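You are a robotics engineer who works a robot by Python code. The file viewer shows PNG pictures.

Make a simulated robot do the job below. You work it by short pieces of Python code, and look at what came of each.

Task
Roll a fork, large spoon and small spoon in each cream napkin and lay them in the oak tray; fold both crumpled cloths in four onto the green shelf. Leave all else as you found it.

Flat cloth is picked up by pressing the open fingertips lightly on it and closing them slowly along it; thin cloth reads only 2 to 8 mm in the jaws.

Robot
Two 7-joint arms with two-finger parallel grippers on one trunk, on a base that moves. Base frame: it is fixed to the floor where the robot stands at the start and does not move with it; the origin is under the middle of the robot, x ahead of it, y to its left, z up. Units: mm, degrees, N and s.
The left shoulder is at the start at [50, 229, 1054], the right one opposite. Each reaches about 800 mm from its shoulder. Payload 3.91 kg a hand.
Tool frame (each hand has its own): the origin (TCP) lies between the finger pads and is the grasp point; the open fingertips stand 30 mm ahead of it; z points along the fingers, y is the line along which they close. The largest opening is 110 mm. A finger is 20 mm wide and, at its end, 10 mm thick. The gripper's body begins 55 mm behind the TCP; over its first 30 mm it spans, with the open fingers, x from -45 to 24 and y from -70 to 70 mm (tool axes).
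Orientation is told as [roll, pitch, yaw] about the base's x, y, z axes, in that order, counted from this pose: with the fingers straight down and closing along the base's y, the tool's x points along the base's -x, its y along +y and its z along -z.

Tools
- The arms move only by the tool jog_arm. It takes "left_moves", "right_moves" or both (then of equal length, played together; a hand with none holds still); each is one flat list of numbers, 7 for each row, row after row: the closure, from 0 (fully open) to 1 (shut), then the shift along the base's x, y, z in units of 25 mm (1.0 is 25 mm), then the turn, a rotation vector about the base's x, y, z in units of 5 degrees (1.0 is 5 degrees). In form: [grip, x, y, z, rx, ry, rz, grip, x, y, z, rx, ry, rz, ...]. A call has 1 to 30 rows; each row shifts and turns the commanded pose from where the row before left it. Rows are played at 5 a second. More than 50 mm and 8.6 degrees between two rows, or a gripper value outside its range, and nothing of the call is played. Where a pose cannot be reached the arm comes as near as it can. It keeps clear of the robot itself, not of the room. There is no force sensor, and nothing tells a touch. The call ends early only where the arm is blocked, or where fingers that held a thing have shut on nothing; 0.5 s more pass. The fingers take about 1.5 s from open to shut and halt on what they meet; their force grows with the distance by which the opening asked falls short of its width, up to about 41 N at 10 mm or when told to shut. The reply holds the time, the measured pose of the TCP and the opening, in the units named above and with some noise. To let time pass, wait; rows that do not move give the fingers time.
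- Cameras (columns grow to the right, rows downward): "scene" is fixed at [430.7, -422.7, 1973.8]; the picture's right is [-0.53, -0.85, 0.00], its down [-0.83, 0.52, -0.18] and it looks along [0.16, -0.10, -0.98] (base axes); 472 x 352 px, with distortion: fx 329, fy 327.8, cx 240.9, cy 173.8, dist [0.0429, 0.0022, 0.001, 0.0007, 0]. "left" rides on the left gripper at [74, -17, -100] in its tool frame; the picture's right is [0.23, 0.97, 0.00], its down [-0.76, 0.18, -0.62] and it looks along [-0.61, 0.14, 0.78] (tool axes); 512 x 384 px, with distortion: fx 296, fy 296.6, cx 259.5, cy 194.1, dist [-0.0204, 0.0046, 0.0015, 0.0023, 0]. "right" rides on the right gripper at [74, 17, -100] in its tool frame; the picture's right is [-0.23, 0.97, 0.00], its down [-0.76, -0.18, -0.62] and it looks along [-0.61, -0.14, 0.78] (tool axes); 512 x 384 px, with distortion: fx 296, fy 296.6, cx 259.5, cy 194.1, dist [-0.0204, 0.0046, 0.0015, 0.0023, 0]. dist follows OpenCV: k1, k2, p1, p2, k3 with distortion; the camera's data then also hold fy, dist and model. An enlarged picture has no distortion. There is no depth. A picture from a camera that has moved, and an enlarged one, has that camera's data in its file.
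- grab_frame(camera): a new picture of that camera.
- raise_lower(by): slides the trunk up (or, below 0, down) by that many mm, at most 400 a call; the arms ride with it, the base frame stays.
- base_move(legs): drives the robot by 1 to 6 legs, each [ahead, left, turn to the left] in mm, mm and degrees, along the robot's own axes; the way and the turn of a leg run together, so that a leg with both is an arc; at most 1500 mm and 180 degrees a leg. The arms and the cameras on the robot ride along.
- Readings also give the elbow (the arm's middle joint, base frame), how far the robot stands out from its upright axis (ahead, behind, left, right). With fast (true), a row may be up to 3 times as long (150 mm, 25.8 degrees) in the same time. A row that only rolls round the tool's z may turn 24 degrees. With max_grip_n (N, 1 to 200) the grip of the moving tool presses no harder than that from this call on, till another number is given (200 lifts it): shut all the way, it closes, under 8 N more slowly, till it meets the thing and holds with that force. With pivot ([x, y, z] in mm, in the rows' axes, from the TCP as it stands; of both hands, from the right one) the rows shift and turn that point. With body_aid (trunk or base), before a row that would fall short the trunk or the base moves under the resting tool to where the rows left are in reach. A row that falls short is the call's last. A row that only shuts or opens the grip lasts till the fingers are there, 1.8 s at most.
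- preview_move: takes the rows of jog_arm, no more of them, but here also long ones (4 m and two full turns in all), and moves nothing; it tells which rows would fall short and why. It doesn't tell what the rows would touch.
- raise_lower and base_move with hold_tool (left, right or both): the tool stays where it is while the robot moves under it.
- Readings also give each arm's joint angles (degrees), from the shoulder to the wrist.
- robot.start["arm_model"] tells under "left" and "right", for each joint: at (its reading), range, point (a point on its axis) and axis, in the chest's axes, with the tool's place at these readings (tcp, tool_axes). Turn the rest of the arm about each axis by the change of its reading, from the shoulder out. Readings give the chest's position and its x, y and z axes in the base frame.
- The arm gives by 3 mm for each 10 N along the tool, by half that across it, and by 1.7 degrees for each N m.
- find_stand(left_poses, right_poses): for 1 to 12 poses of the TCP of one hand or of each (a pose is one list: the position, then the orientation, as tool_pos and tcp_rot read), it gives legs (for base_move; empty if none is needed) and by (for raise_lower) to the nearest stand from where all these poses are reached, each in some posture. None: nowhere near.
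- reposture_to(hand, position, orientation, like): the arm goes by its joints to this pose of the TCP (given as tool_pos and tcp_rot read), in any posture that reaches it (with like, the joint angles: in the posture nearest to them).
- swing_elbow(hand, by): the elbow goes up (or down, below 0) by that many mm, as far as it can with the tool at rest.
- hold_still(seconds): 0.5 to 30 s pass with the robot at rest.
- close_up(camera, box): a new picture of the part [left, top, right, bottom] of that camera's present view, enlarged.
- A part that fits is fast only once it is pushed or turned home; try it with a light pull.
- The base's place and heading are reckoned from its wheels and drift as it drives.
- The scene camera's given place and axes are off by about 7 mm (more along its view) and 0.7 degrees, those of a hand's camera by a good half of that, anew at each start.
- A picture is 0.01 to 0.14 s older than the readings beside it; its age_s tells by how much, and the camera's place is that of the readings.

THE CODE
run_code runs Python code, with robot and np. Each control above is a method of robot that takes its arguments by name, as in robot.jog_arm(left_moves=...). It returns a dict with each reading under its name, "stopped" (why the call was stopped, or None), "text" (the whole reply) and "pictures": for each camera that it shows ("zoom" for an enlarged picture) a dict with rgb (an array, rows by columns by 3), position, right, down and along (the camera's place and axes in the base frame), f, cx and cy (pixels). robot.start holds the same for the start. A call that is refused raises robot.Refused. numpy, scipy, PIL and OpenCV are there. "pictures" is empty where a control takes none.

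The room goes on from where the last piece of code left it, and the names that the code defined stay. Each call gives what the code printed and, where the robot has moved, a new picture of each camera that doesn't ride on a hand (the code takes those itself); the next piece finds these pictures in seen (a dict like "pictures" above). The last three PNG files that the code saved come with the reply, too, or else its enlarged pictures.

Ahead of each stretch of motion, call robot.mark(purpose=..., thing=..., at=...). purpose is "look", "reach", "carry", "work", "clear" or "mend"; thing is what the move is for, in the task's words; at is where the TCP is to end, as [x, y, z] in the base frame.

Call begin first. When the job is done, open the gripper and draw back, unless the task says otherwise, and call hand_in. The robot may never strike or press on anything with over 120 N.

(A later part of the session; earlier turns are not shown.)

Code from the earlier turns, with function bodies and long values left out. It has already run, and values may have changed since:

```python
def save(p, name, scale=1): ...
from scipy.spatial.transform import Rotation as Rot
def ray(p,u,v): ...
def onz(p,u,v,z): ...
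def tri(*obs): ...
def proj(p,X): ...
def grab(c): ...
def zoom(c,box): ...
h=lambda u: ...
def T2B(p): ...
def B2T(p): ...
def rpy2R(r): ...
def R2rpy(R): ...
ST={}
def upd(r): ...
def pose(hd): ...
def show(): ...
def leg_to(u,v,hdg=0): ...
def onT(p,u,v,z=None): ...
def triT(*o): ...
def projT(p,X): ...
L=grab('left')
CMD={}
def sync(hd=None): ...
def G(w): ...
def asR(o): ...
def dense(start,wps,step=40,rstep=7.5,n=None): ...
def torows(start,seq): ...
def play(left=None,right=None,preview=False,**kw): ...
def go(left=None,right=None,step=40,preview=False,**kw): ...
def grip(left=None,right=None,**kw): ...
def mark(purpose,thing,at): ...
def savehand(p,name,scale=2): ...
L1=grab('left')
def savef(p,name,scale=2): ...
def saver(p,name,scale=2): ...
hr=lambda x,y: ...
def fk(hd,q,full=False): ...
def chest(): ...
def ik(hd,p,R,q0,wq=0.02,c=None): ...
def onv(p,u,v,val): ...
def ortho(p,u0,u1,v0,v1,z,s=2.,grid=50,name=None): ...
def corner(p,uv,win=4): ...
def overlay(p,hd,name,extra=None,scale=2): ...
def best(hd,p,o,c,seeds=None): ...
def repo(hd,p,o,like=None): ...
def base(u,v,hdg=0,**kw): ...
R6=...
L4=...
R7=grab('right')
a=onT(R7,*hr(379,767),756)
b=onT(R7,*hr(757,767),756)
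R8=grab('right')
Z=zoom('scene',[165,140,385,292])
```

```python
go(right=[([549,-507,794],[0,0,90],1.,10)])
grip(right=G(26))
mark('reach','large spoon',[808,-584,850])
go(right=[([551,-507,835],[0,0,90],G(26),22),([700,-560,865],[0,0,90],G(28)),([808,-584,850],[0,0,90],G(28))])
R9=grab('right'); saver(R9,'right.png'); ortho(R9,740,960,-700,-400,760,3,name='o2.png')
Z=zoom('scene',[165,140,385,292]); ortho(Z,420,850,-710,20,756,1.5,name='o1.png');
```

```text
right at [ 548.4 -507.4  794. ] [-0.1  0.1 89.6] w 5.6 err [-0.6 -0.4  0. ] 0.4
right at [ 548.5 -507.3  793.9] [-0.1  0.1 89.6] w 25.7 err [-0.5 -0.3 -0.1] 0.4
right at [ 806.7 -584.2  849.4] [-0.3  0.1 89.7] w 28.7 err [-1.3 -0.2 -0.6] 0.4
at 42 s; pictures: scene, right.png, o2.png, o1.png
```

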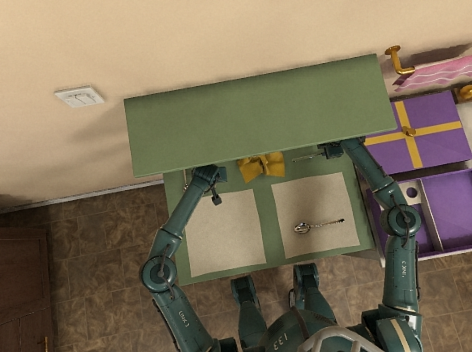

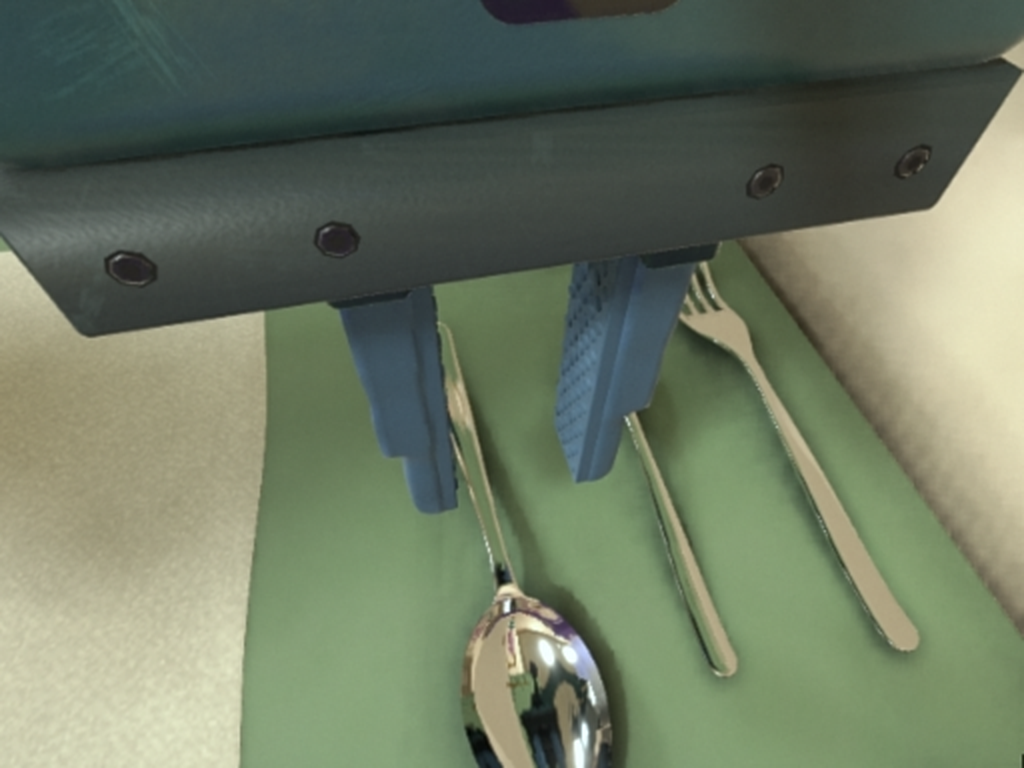

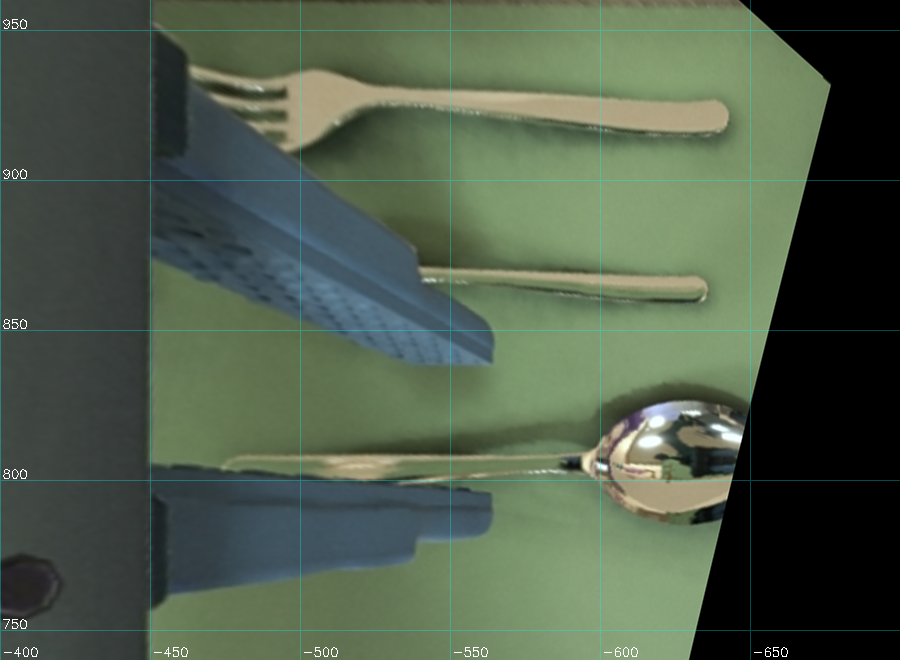

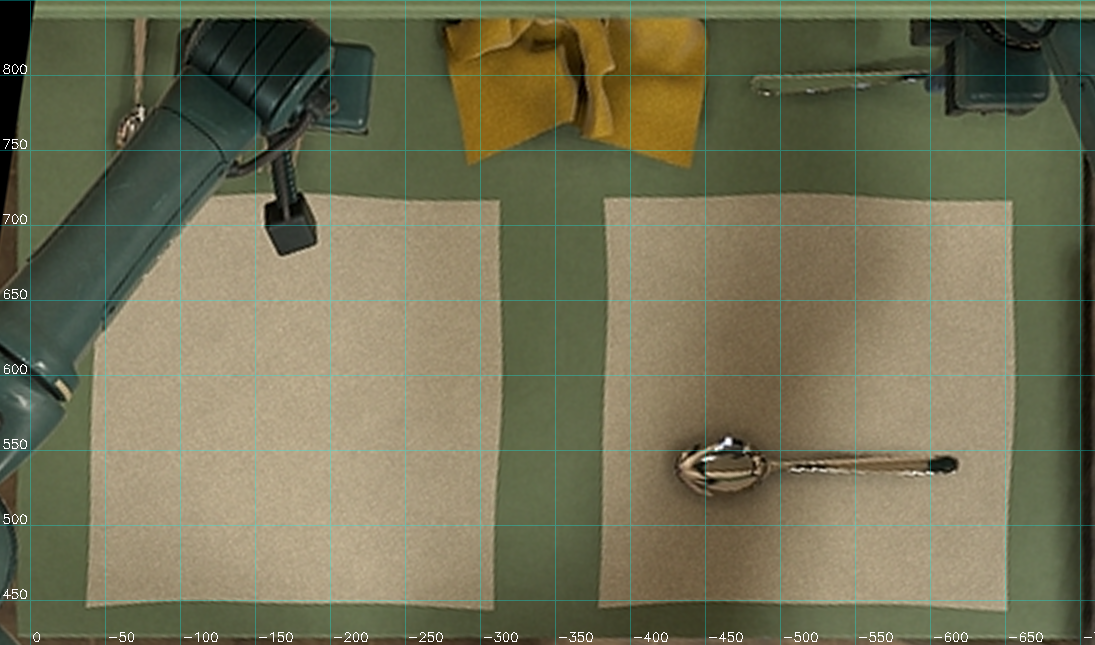

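```python
mark('reach','large spoon and fork',[806,-577,791])
go(right=[([807,-577,791],[0,0,91],G(28),14)],left=[([825,-176,825],[0,0,-12],G(30),18),([833,-177,789.5],[0,0,-12],G(28),12)])
R10=grab('right'); overlay(R10,'right','right.png'); L5=grab('left'); overlay(L5,'left','left.png'); show()
```

```text
left at [ 822.5 -175.2  827.6] [  0.   -0.7 -11.2] w 29.0 err [-10.5   1.8  38.1] 1.1
right at [ 806.6 -580.   816.6] [-0.2  0.1 90.1] w 28.7 err [-0.4 -3.  25.6] 0.9
left [ 822.5 -175.2  827.6] [  0.   -0.7 -11.2] w 29.0 q [89.3, 6.7, -103.4, 26.3, -78.3, 82.8, -172.3] elb [ 531.6  -96.4 1047.8]
right [ 806.6 -580.   816.6] [-0.2  0.1 90.1] w 28.7 q [86.7, 20.9, -94.5, 40.9, 92.0, -83.8, -70.1] elb [ 518.8 -663.1 1038.2]
base [ 172.8 -342.4] 0.3 chest z 1056.3 t 44.2 stopped None out [700.0, 300.0, 310.0, 380.0]
at 44 s; pictures: scene, right.png, left.png
```

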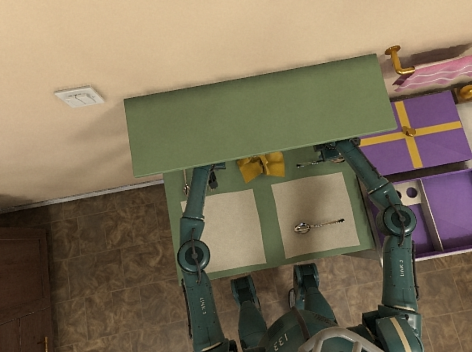

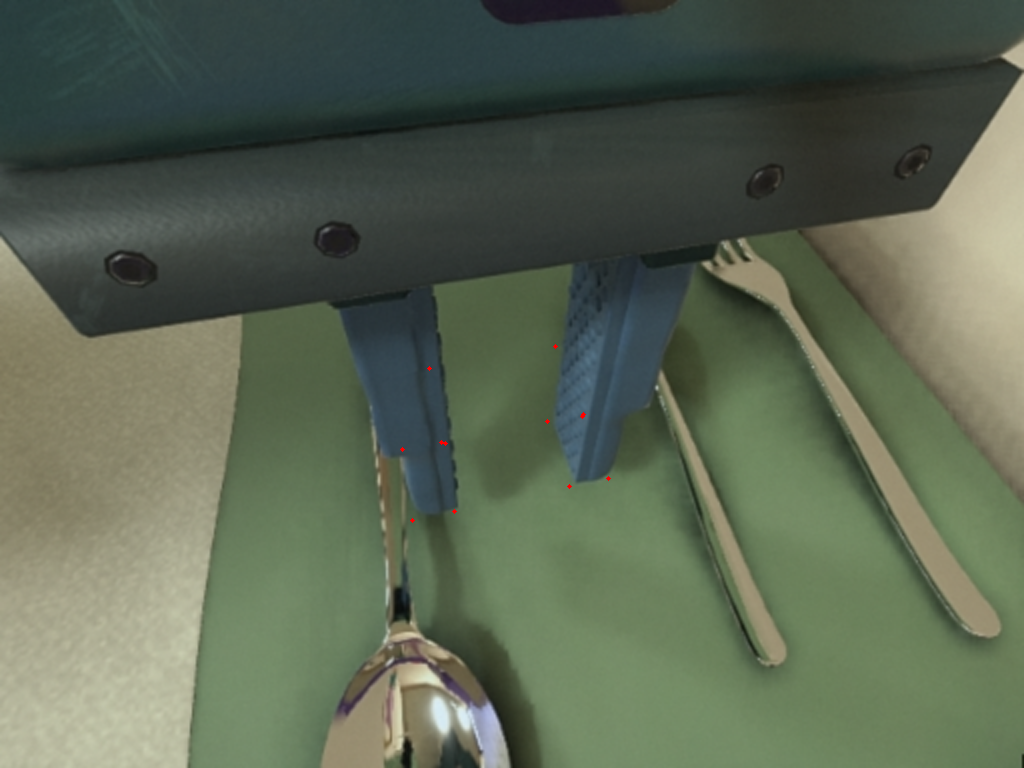

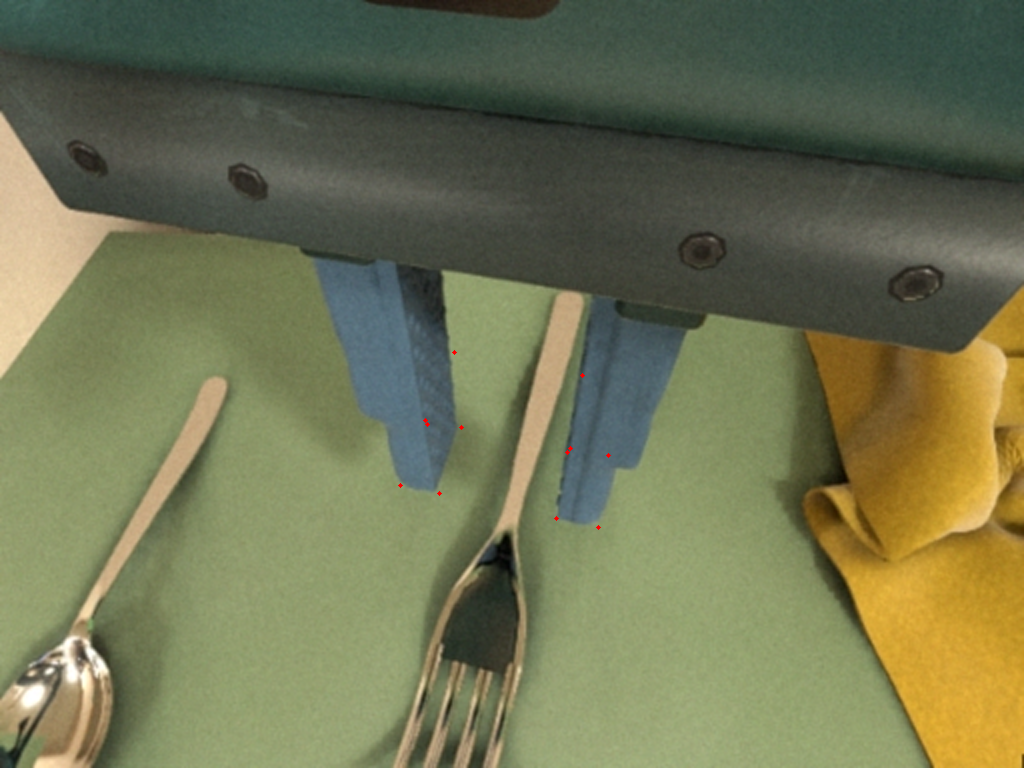

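```python
R11=grab('right'); ortho(R11,740,960,-700,-400,760,3,name='o2.png'); saver(R11,'right.png')
Z=zoom('scene',[165,140,385,292]); ortho(Z,420,850,-710,20,756,1.5,name='o1.png');
print(B2T(R9['position']),B2T(R10['position']),R10['age_s'],R9['age_s'])
```

```text
[ 788.5 -658.   949.6] [ 788.9 -654.1  916.9] 0.048 0.051
at 44 s; pictures: o2.png, right.png, o1.png
```

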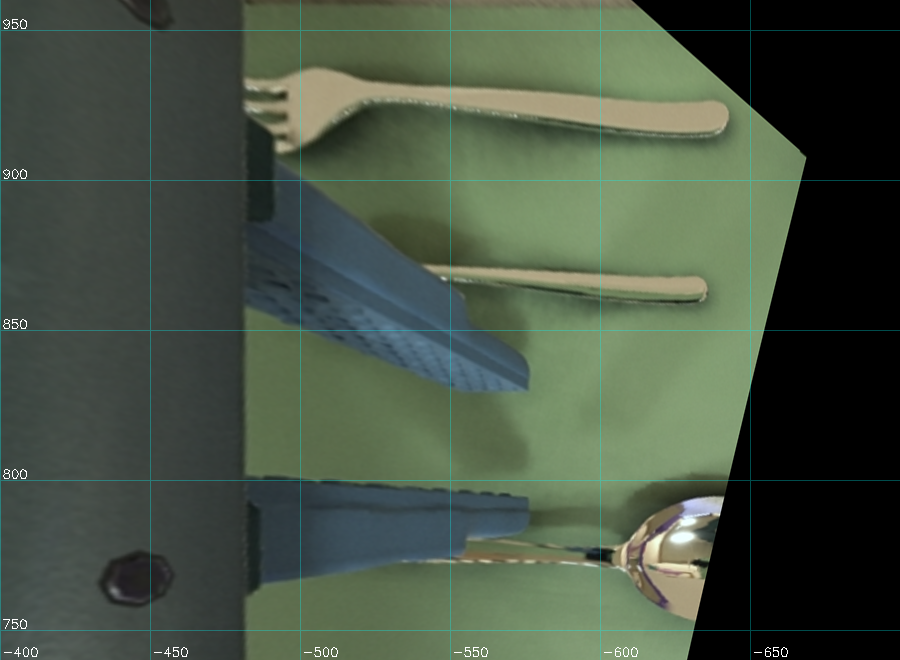

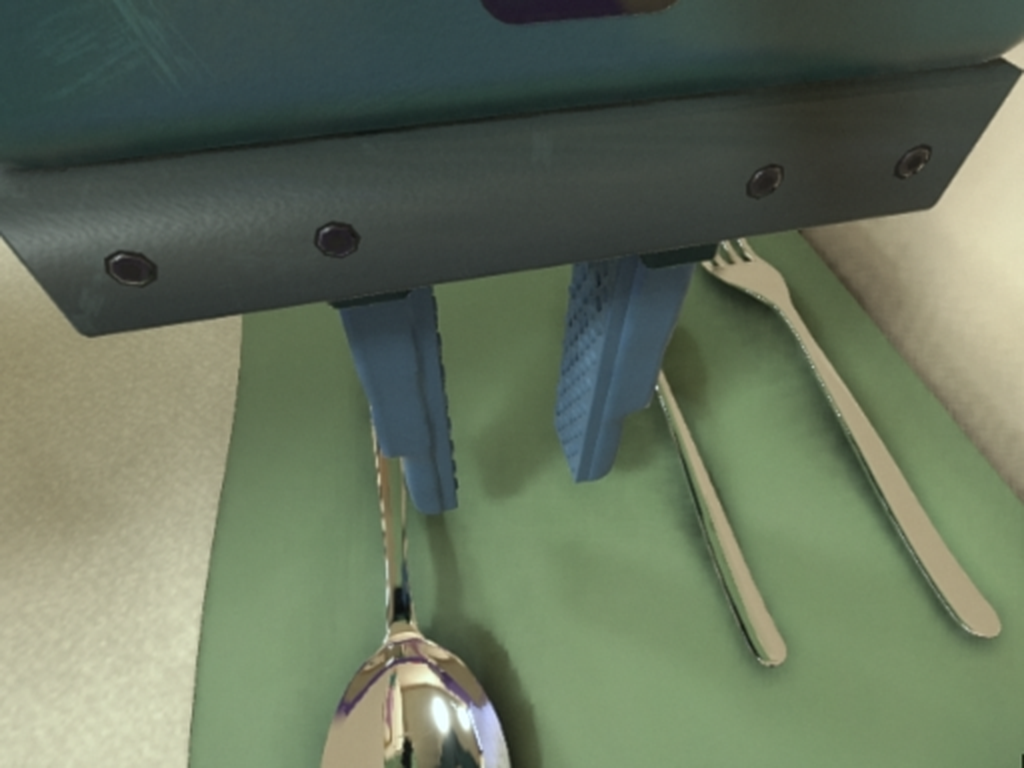

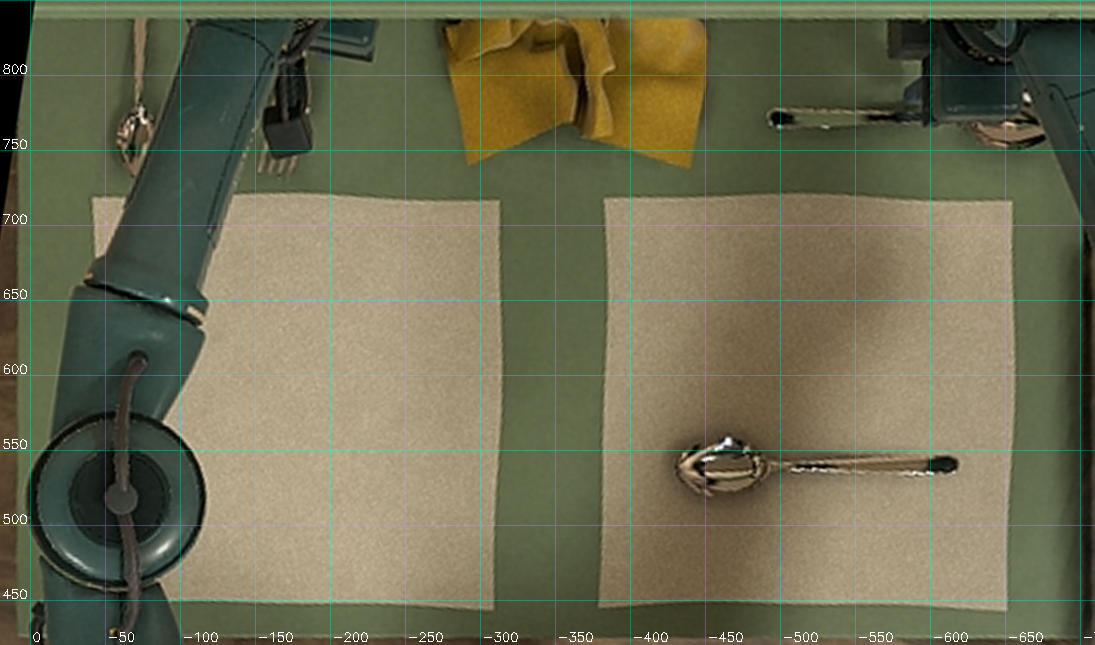

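```python
def play(left=None,right=None,preview=False,**kw):
    seqs={k:list(v) for k,v in (('left',left),('right',right)) if v}
    N=max(len(v) for v in seqs.values())
    for v in seqs.values(): v+= [v[-1]]*(N-len(v))
    idx=range(N) if N<=30 else np.linspace(0,N-1,30).round().astype(int)
    r=robot.preview_move(**{k+'_moves':torows(CMD[k],[v[i] for i in idx]) for k,v in seqs.items()})
    if preview: print('PREVIEW',r['text']); return r
    force=kw.pop('force',False)
    if 'every row' not in r['text'] and not force: raise RuntimeError('not played: '+r['text'])
    nch=int(np.ceil(N/30)); cs=int(np.ceil(N/nch))
    for i in range(0,N,cs):
        r=upd(robot.jog_arm(**{k+'_moves':torows(CMD[k],v[i:i+cs]) for k,v in seqs.items()},**kw))
        for k,v in seqs.items(): CMD[k]=v[min(i+cs,N)-1]
        extra=[l for l in r['text'].split('\n') if not any(l.startswith(x) for x in ('time_s','left_','right_','trunk','robot x','stands','chest'))]
        if extra: print('NOTE',extra)
        bad=[k for k in seqs if np.linalg.norm(pose(k)[0]-CMD[k][0])>12]
        if r['stopped'] or bad:
            print('STOPPED',r['stopped'],bad); 
            for k in seqs: sync(k)
            show(); raise RuntimeError('stopped')
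    for k in seqs:
        p,R=pose(k); e=p-CMD[k][0]; a=np.degrees(Rot.from_matrix(R@CMD[k][1].T).magnitude())
        print(k,'at',p,R2rpy(R),'w',ST[k+'_gripper_width'],'err',e,round(a,1))
    return r
sync()
mark('reach','large spoon and fork',[777,-587,791])
go(right=[([778,-586,812],[0,0,88.5],G(28),12),([777,-587,791],[0,0,88.5],G(28),10)],left=[([822,-175,812],[0,-14,-12],G(28),12),([827,-176,790],[0,-14,-12],G(28),10)])
R10=grab('right'); overlay(R10,'right','right.png'); L5=grab('left'); overlay(L5,'left','left.png'); show()
```

```text
NOTE ["left joints allow a turn about the tool's z of: [10.0, -330.0]", "right joints allow a turn about the tool's z of: [230.0, -110.0]"]
left at [ 827.3 -175.8  790.7] [  0.1 -13.9 -12.1] w 29.0 err [0.3 0.2 0.7] 0.2
right at [ 777.1 -587.4  791.7] [ 0.2  0.1 88.9] w 28.7 err [ 0.1 -0.4  0.7] 0.5
left [ 827.3 -175.8  790.7] [  0.1 -13.9 -12.1] w 29.0 q [88.1, 18.3, -105.3, 50.0, -86.0, 63.6, -159.7] elb [ 521.3  -33.9 1041.2]
right [ 777.1 -587.4  791.7] [ 0.2  0.1 88.9] w 28.7 q [84.3, 28.4, -94.4, 54.5, 90.0, -81.5, -62.4] elb [ 503.1 -700.5 1027.1]
base [ 172.8 -342.4] 0.3 chest z 1056.3 t 45.9 stopped None out [690.0, 300.0, 380.0, 420.0]
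at 46 s; pictures: scene, right.png, left.png
```

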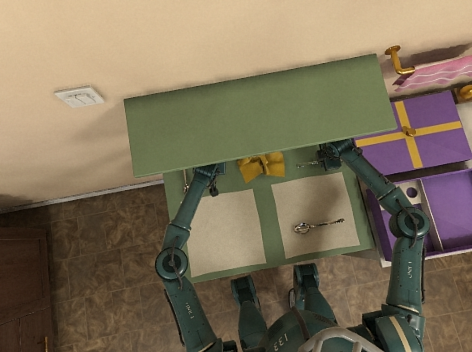

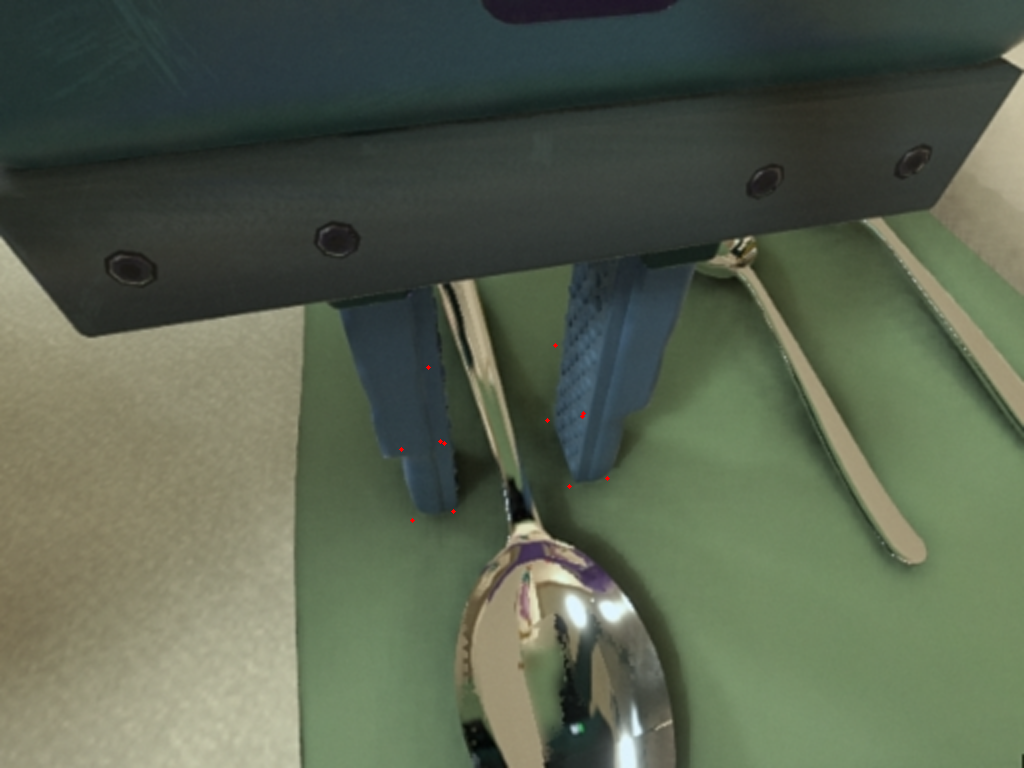

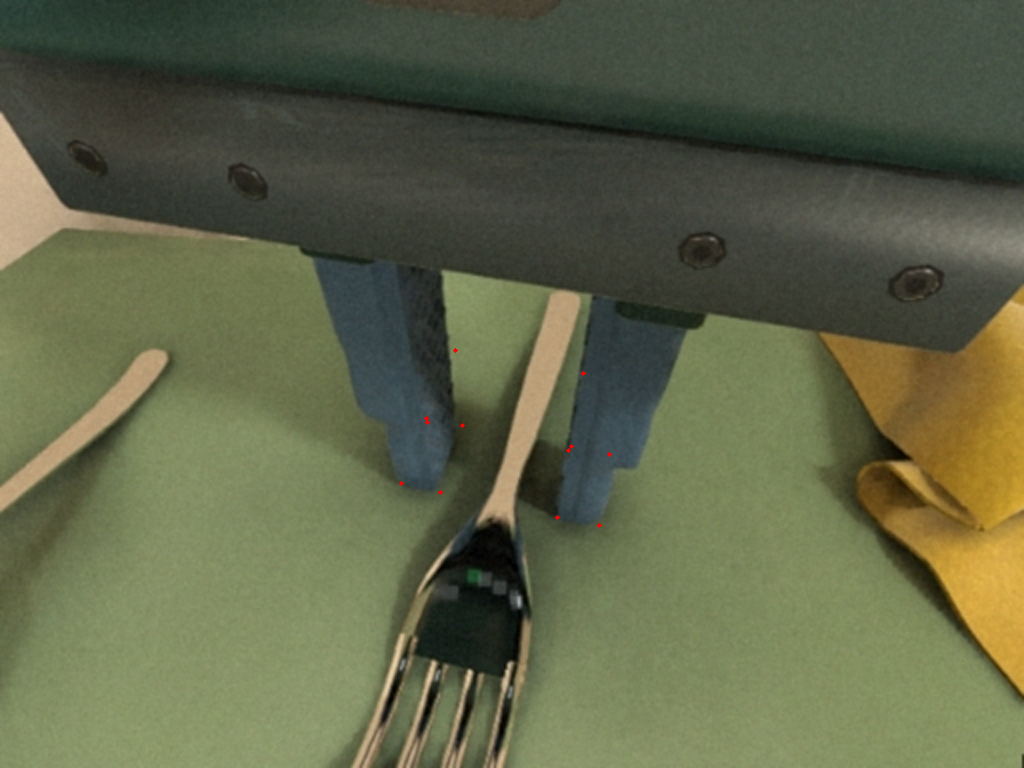

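```python
grip(left=1.,right=1.,max_grip_n=20)
mark('carry','large spoon',[549,-179,794])
go(right=[([772,-585,822],[0,0,89],1.,18),([650,-420,838],[0,0,90],1.),([549,-179,818],[0,0,90],1.,35)],
   left=[([822,-174,825],[0,-14,-10],1.,18),([760,-70,850],[0,-14,25],1.)])
R12=grab('right'); saver(R12,'right.png'); L6=grab('left'); saver(L6,'left.png')
ortho(R12,420,760,-330,0,756,2.5,name='o2.png');
```

```text
NOTE ["left joints allow a turn about the tool's z of: [10.0, -330.0]", "right joints allow a turn about the tool's z of: [230.0, -110.0]"]
left at [ 826.9 -176.7  790.4] [  0.2 -13.8 -12.2] w 6.3 err [-0.1 -0.7  0.4] 0.3
right at [ 777.  -587.5  791.7] [ 0.1  0.1 88.9] w 5.6 err [ 0.  -0.5  0.7] 0.4
NOTE ["left joints allow a turn about the tool's z of: [50.0, -280.0]", "right joints allow a turn about the tool's z of: [170.0, -170.0]"]
left at [760.2 -70.  850.5] [  0.2 -13.8  25. ] w 6.3 err [ 0.2 -0.   0.5] 0.3
right at [ 549.  -179.3  818.3] [ 0.   0.2 90.3] w 5.9 err [-0.  -0.3  0.3] 0.4
at 51 s; pictures: scene, right.png, left.png, o2.png
```

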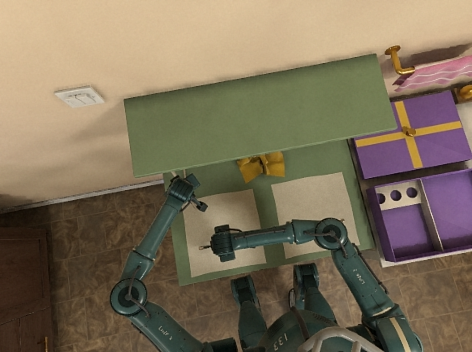

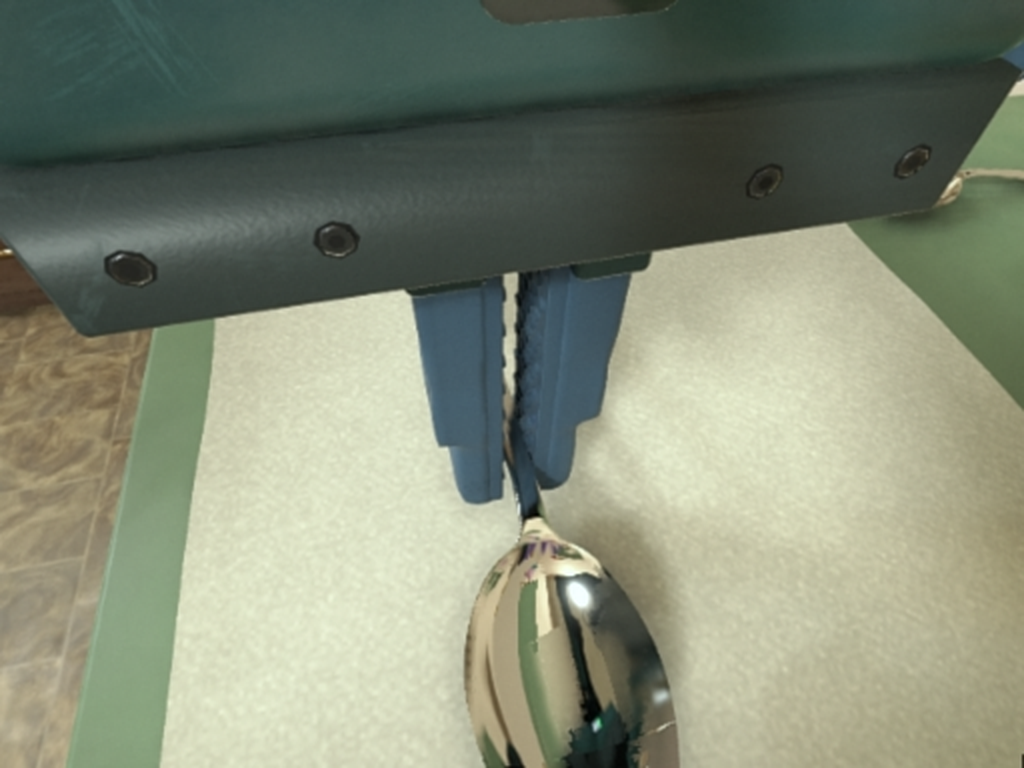

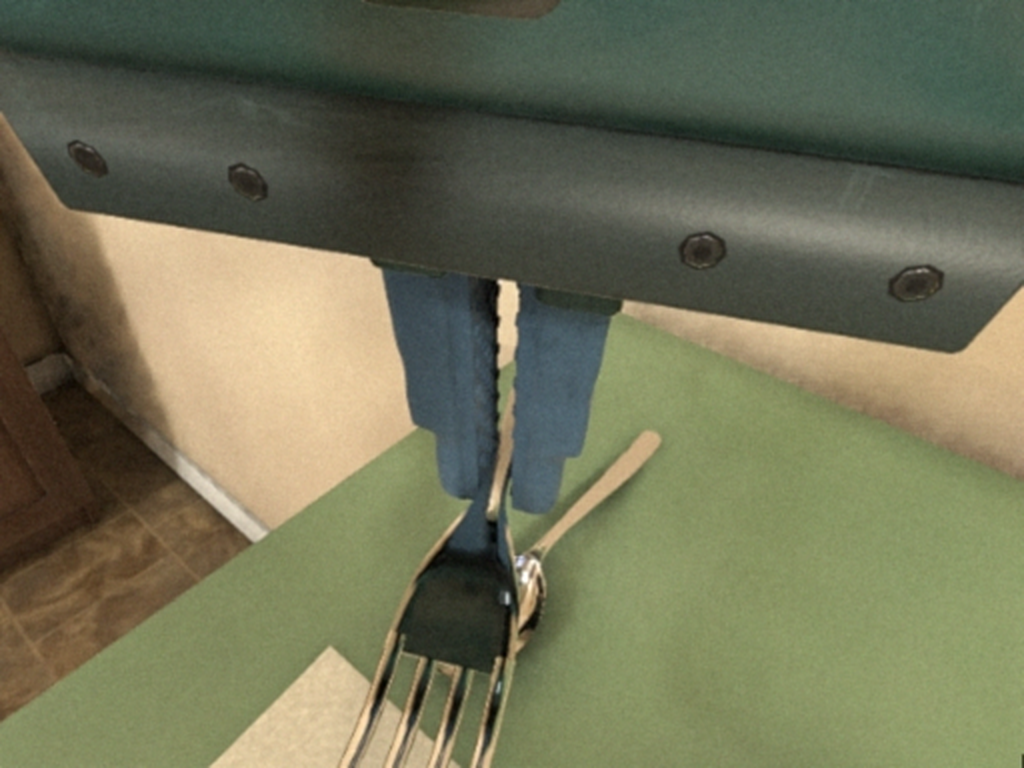

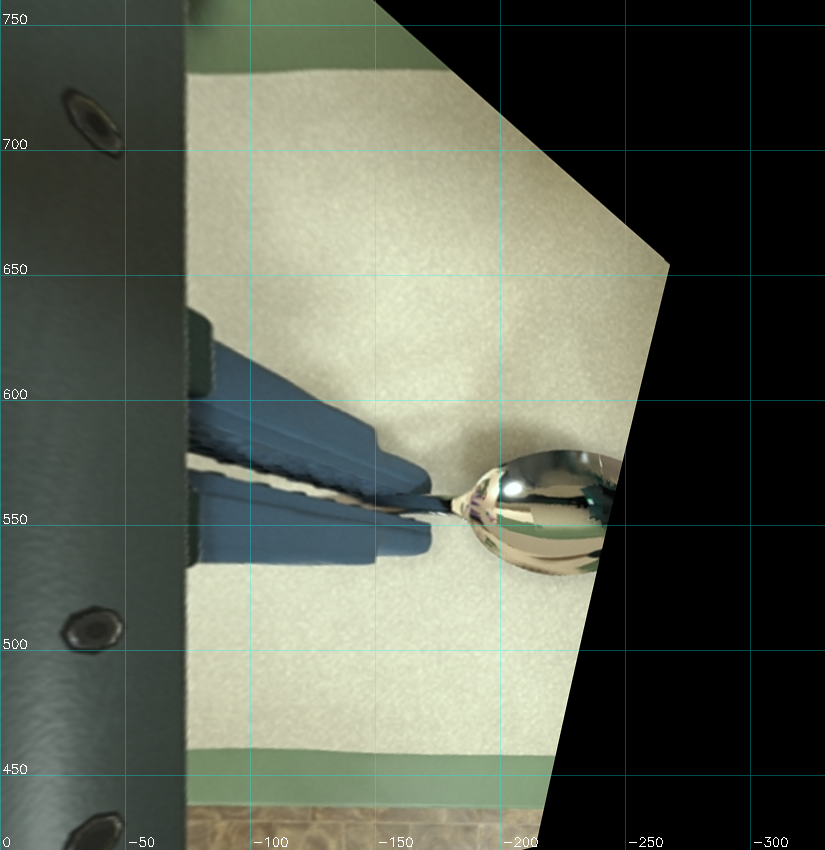

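```python
go(right=[([550,-179,794.5],[0,0,90],1.,10)])
grip(right=G(24))
mark('carry','fork',[550,-184,825])
go(right=[([552,-183,835],[0,0,90],G(24),22),([660,-420,860],[-3,0,90],G(24)),([800,-557,850],[-10,0,88],G(22))],
   left=[([755,-70,850],[0,-14,28],1.,5),([660,-90,850],[0,-14,60],1.),([550,-184,830],[0,-14,90],1.,30)])
L7=grab('left'); overlay(L7,'left','left.png'); R13=grab('right'); ortho(R13,740,970,-700,-400,760,3,name='o2.png')
Z=zoom('scene',[165,140,385,292]); ortho(Z,420,850,-710,20,756,1.5,name='o1.png');
```

```text
NOTE ["right joints allow a turn about the tool's z of: [170.0, -160.0]"]
right at [ 550.  -179.4  794.4] [ 0.   0.1 90.3] w 5.9 err [-0.  -0.4 -0.1] 0.3
NOTE ["right joints allow a turn about the tool's z of: [170.0, -160.0]"]
right at [ 549.8 -179.3  794.3] [ 0.   0.1 90.3] w 23.8 err [-0.2 -0.3 -0.2] 0.3
NOTE ["left joints allow a turn about the tool's z of: [160.0, -180.0]", "right joints allow a turn about the tool's z of: [220.0, -110.0]"]
left at [ 550.  -183.5  829.7] [ -0.1 -14.2  90. ] w 6.3 err [-0.   0.5 -0.3] 0.2
right at [ 799.9 -557.4  849.7] [-10.    0.4  88.4] w 20.8 err [-0.1 -0.4 -0.3] 0.6
at 57 s; pictures: scene, left.png, o2.png, o1.png
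```

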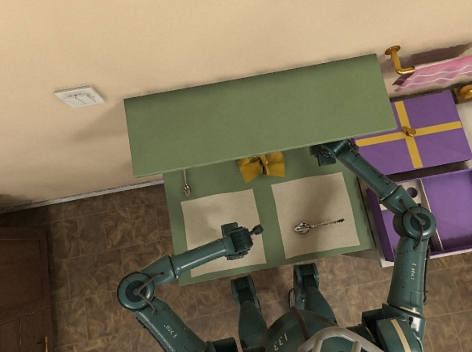

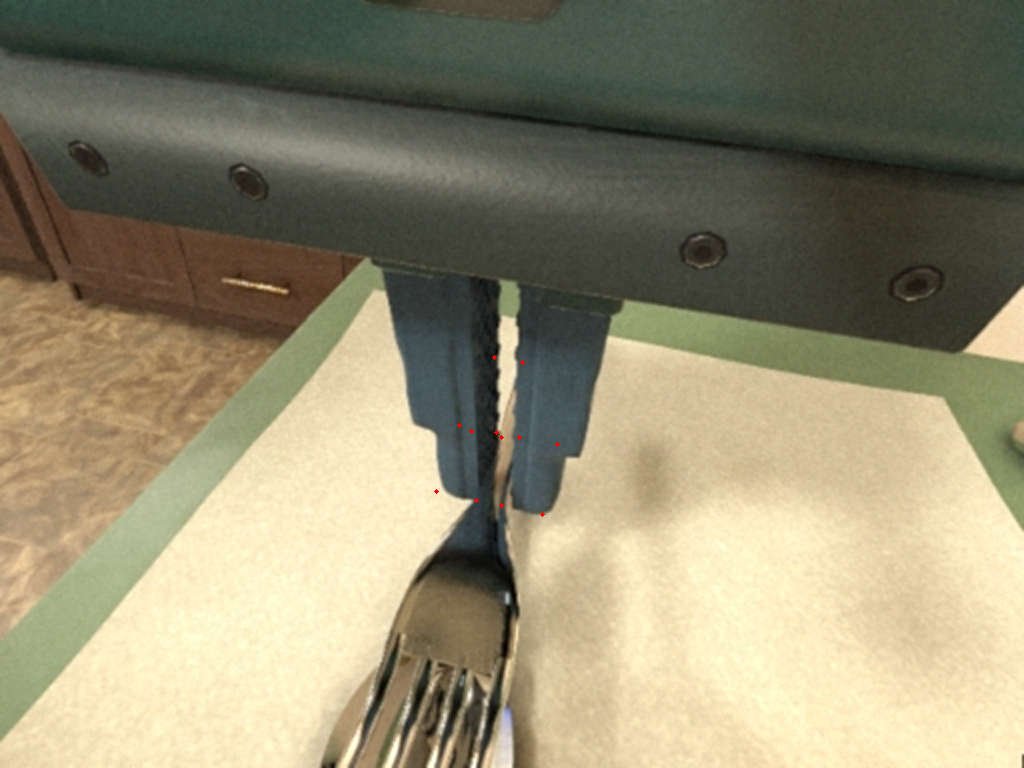

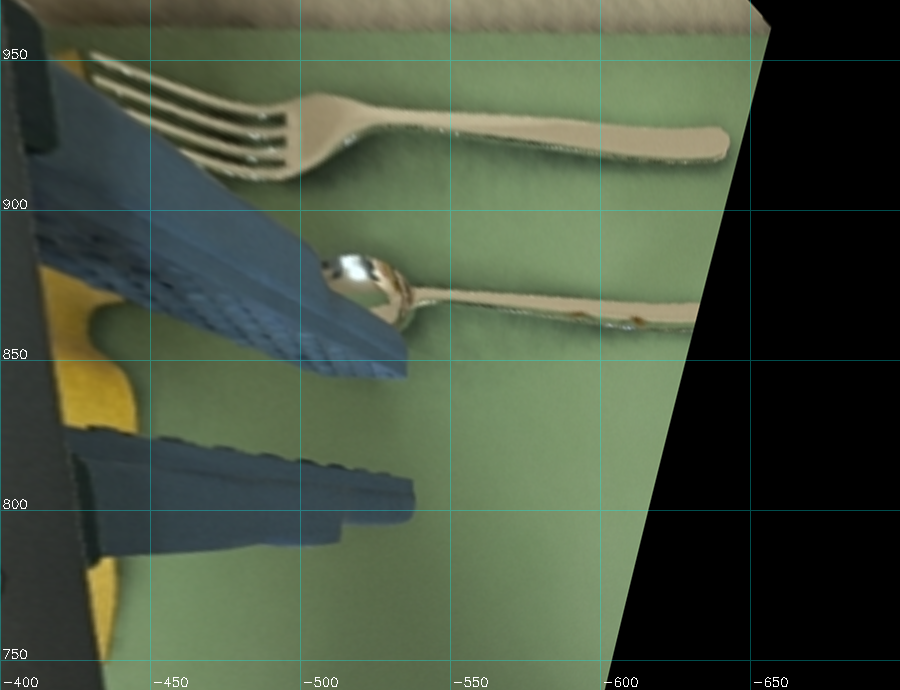

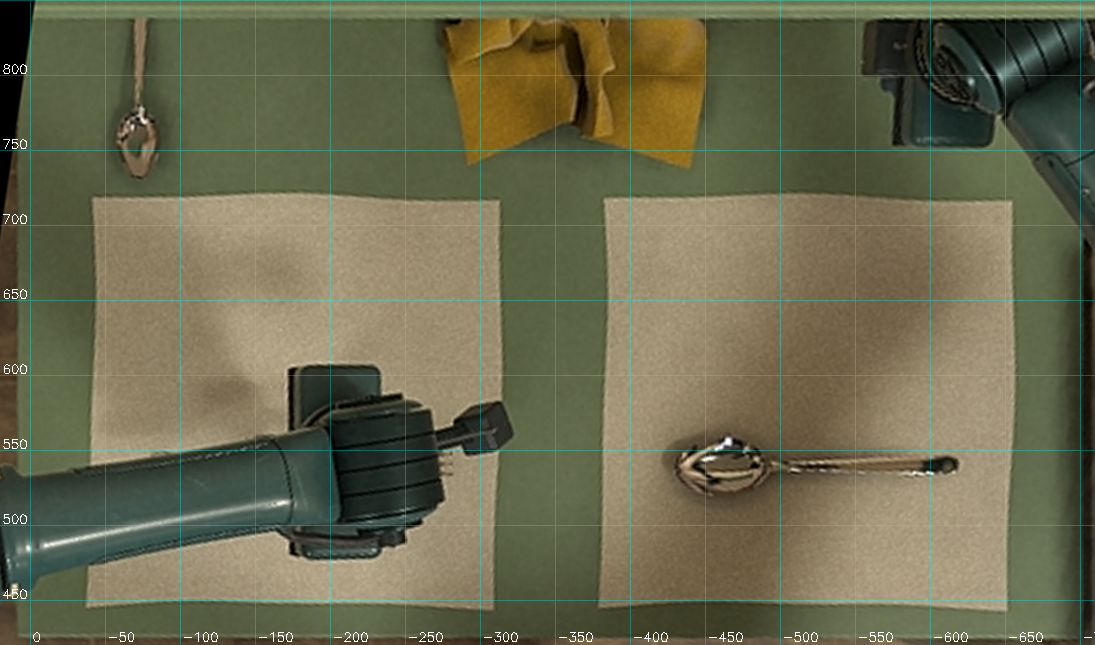

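```python
a=onT(L7,*hr(325,760),769);b=onT(L7,*hr(513,760),769); print(a,b)
print([onT(L7,*hr(*x),756) for x in [(376,291),(941,397),(0,740)]])
uc=(a[0]+b[0])/2
uc=float(np.clip(uc,546,556))
go(left=[([uc,-184,809],[0,-14,90],1.,10)])
grip(left=G(22))
L8=grab('left'); saver(L8,'left.png')
mark('reach','small spoon',[755,-68,850])
go(left=[([uc+1,-186,845],[0,-14,90],G(22),22),([660,-110,865],[0,-8,45],G(24)),([755,-68,850],[0,0,0],G(26))])
Z=zoom('scene',[165,140,385,292]); ortho(Z,420,850,-710,20,756,1.5,name='o1.png');
```

```text
[ 529.  -237.9  769. ] [ 567.2 -228.5  769. ]
[array([454.7, -31.6, 756. ]), array([721.9, -39.9, 756. ]), array([ 452.9, -248.5,  756. ])]
NOTE ["left joints allow a turn about the tool's z of: [160.0, -180.0]"]
left at [ 548.6 -184.2  808.6] [ -0.1 -14.1  90. ] w 6.3 err [ 0.5 -0.2 -0.4] 0.1
NOTE ["left joints allow a turn about the tool's z of: [160.0, -180.0]"]
left at [ 548.7 -184.3  808.6] [ -0.1 -14.1  90. ] w 22.1 err [ 0.5 -0.3 -0.4] 0.1
NOTE ["left joints allow a turn about the tool's z of: [20.0, -330.0]"]
left at [755.4 -68.6 849.9] [-0.2  0.4 -0.1] w 25.1 err [ 0.4 -0.6 -0.1] 0.5
at 61 s; pictures: scene, left.png, o1.png
```

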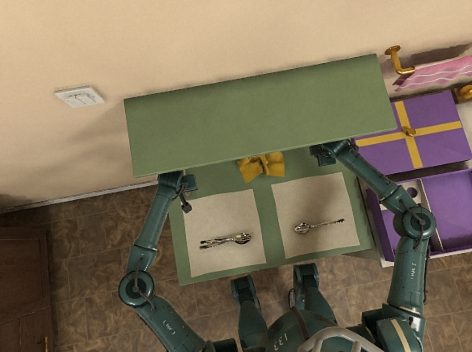

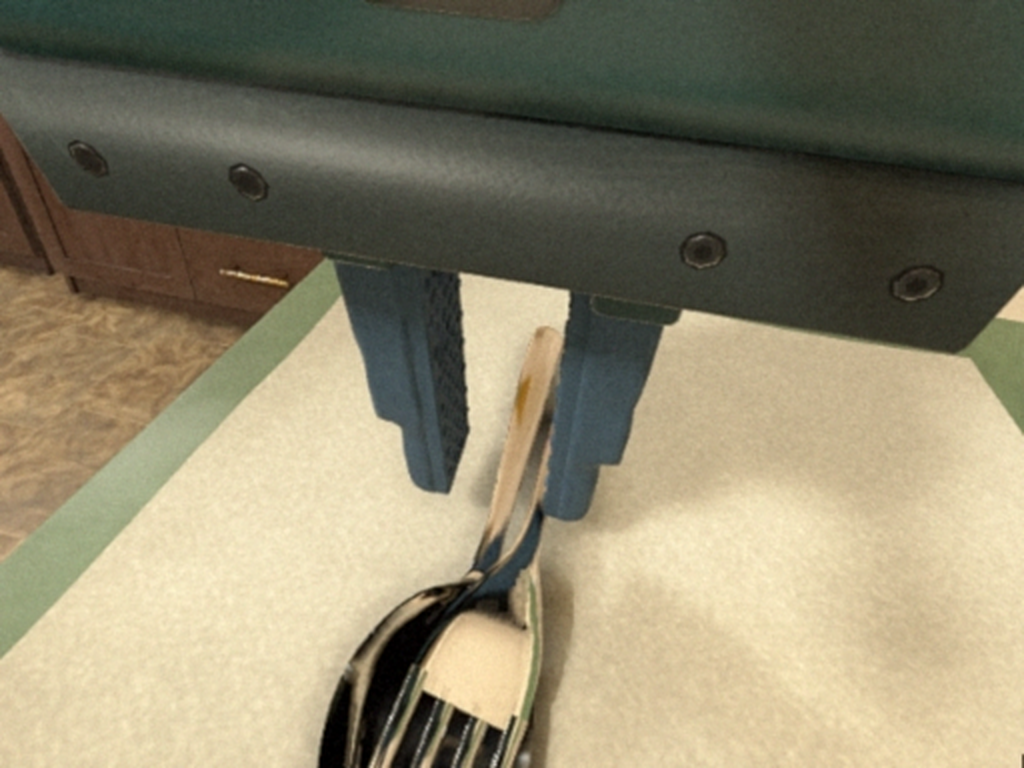

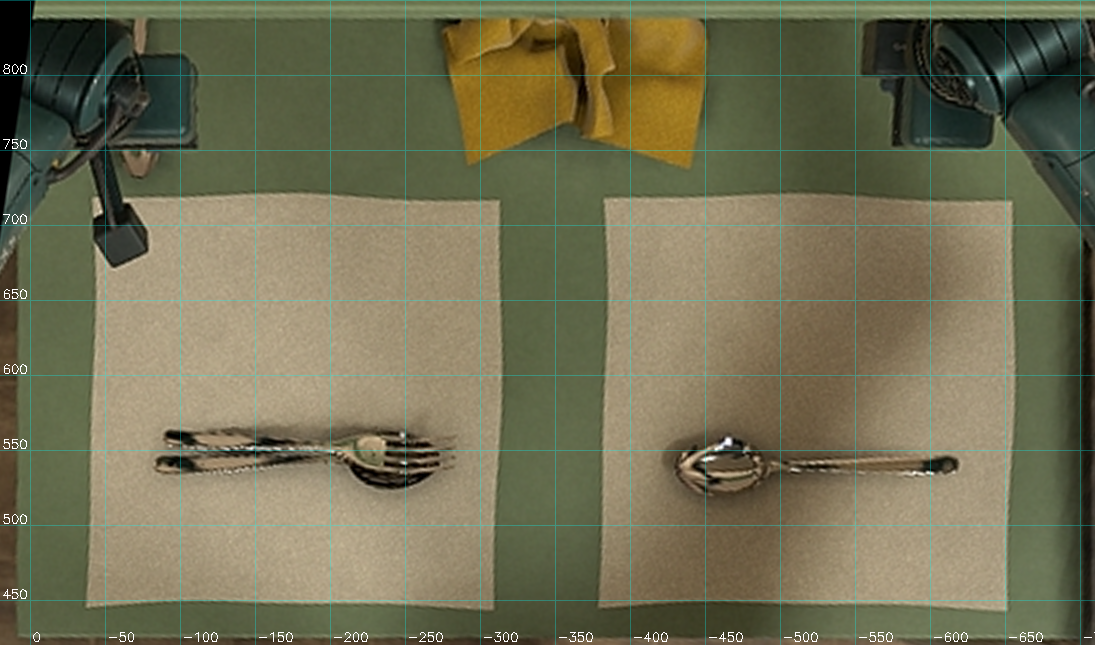

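```python
mark('reach','small spoon',[800,-68,850])
base(218,-342.4,0.3); show()
L9=grab('left'); ortho(L9,700,930,-200,30,760,3,name='o1.png'); R14=grab('right'); ortho(R14,740,970,-700,-400,760,3,name='o2.png'); saver(R14,'right.png')
```

```text
left [799.4 -68.5 849.6] [-0.1  0.2 -0.1] w 25.1 q [96.5, 35.7, -105.2, 64.8, -80.1, 82.1, -152.5] elb [ 526.8   51.9 1078. ]
right [ 843.3 -557.4  849.6] [-10.    0.4  88.3] w 20.8 q [90.4, 28.5, -94.4, 61.5, 86.2, -78.5, -54.6] elb [ 547.7 -701.2 1054.1]
base [ 215.5 -340.2] 0.0 chest z 1053.6 t 62.6 stopped None out [670.0, 300.0, 460.0, 420.0]
at 63 s; pictures: scene, o1.png, o2.png, right.png
```

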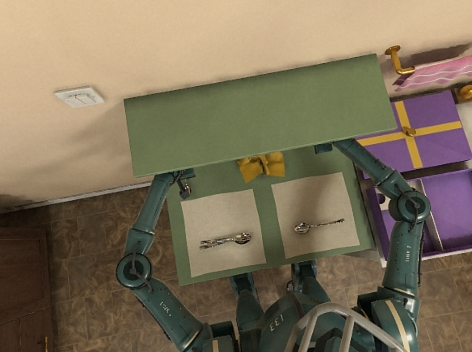

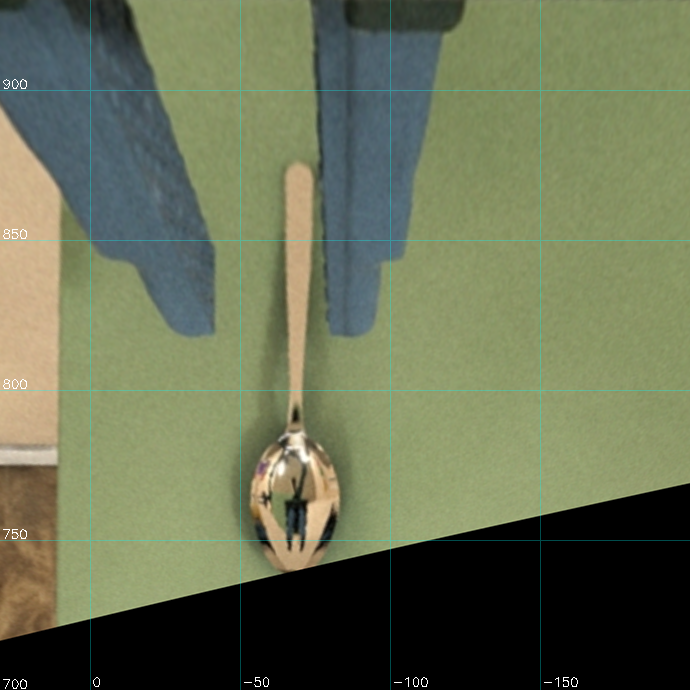

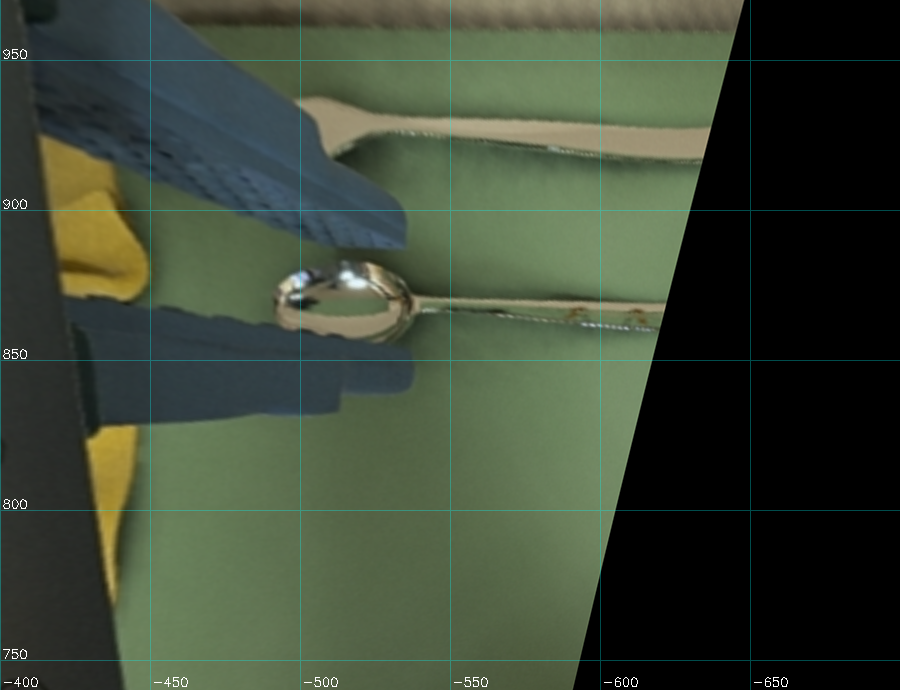

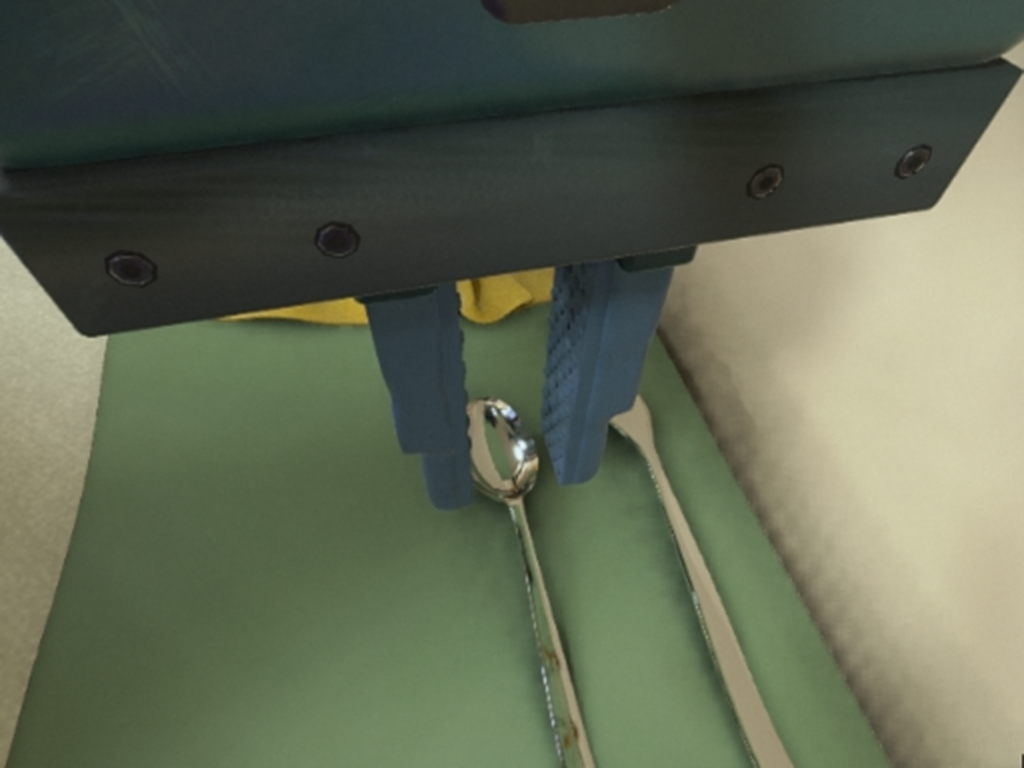

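```python
mark('reach','small spoon',[861,-559,790.5])
go(left=[([802,-69,815],[0,0,-0.5],G(25),16),([803,-69.3,789.5],[0,0,-0.5],G(25),12)],right=[([857,-559,815],[-10,0,87.5],G(21),16),([861.5,-559,790.5],[-10,0,87.5],G(21),12)])
L10=grab('left'); saver(L10,'left.png'); R15=grab('right'); saver(R15,'right.png')
```

```text
NOTE ["left joints allow a turn about the tool's z of: [10.0, -330.0]", "right joints allow a turn about the tool's z of: [230.0, -110.0]"]
left at [802.7 -69.4 789.5] [ 0.   0.2 -0.6] w 25.1 err [-0.3 -0.1  0. ] 0.2
right at [ 860.8 -558.9  794.4] [-10.   -0.2  87.5] w 21.1 err [-0.7  0.1  3.9] 0.2
at 64 s; pictures: scene, left.png, right.png
```

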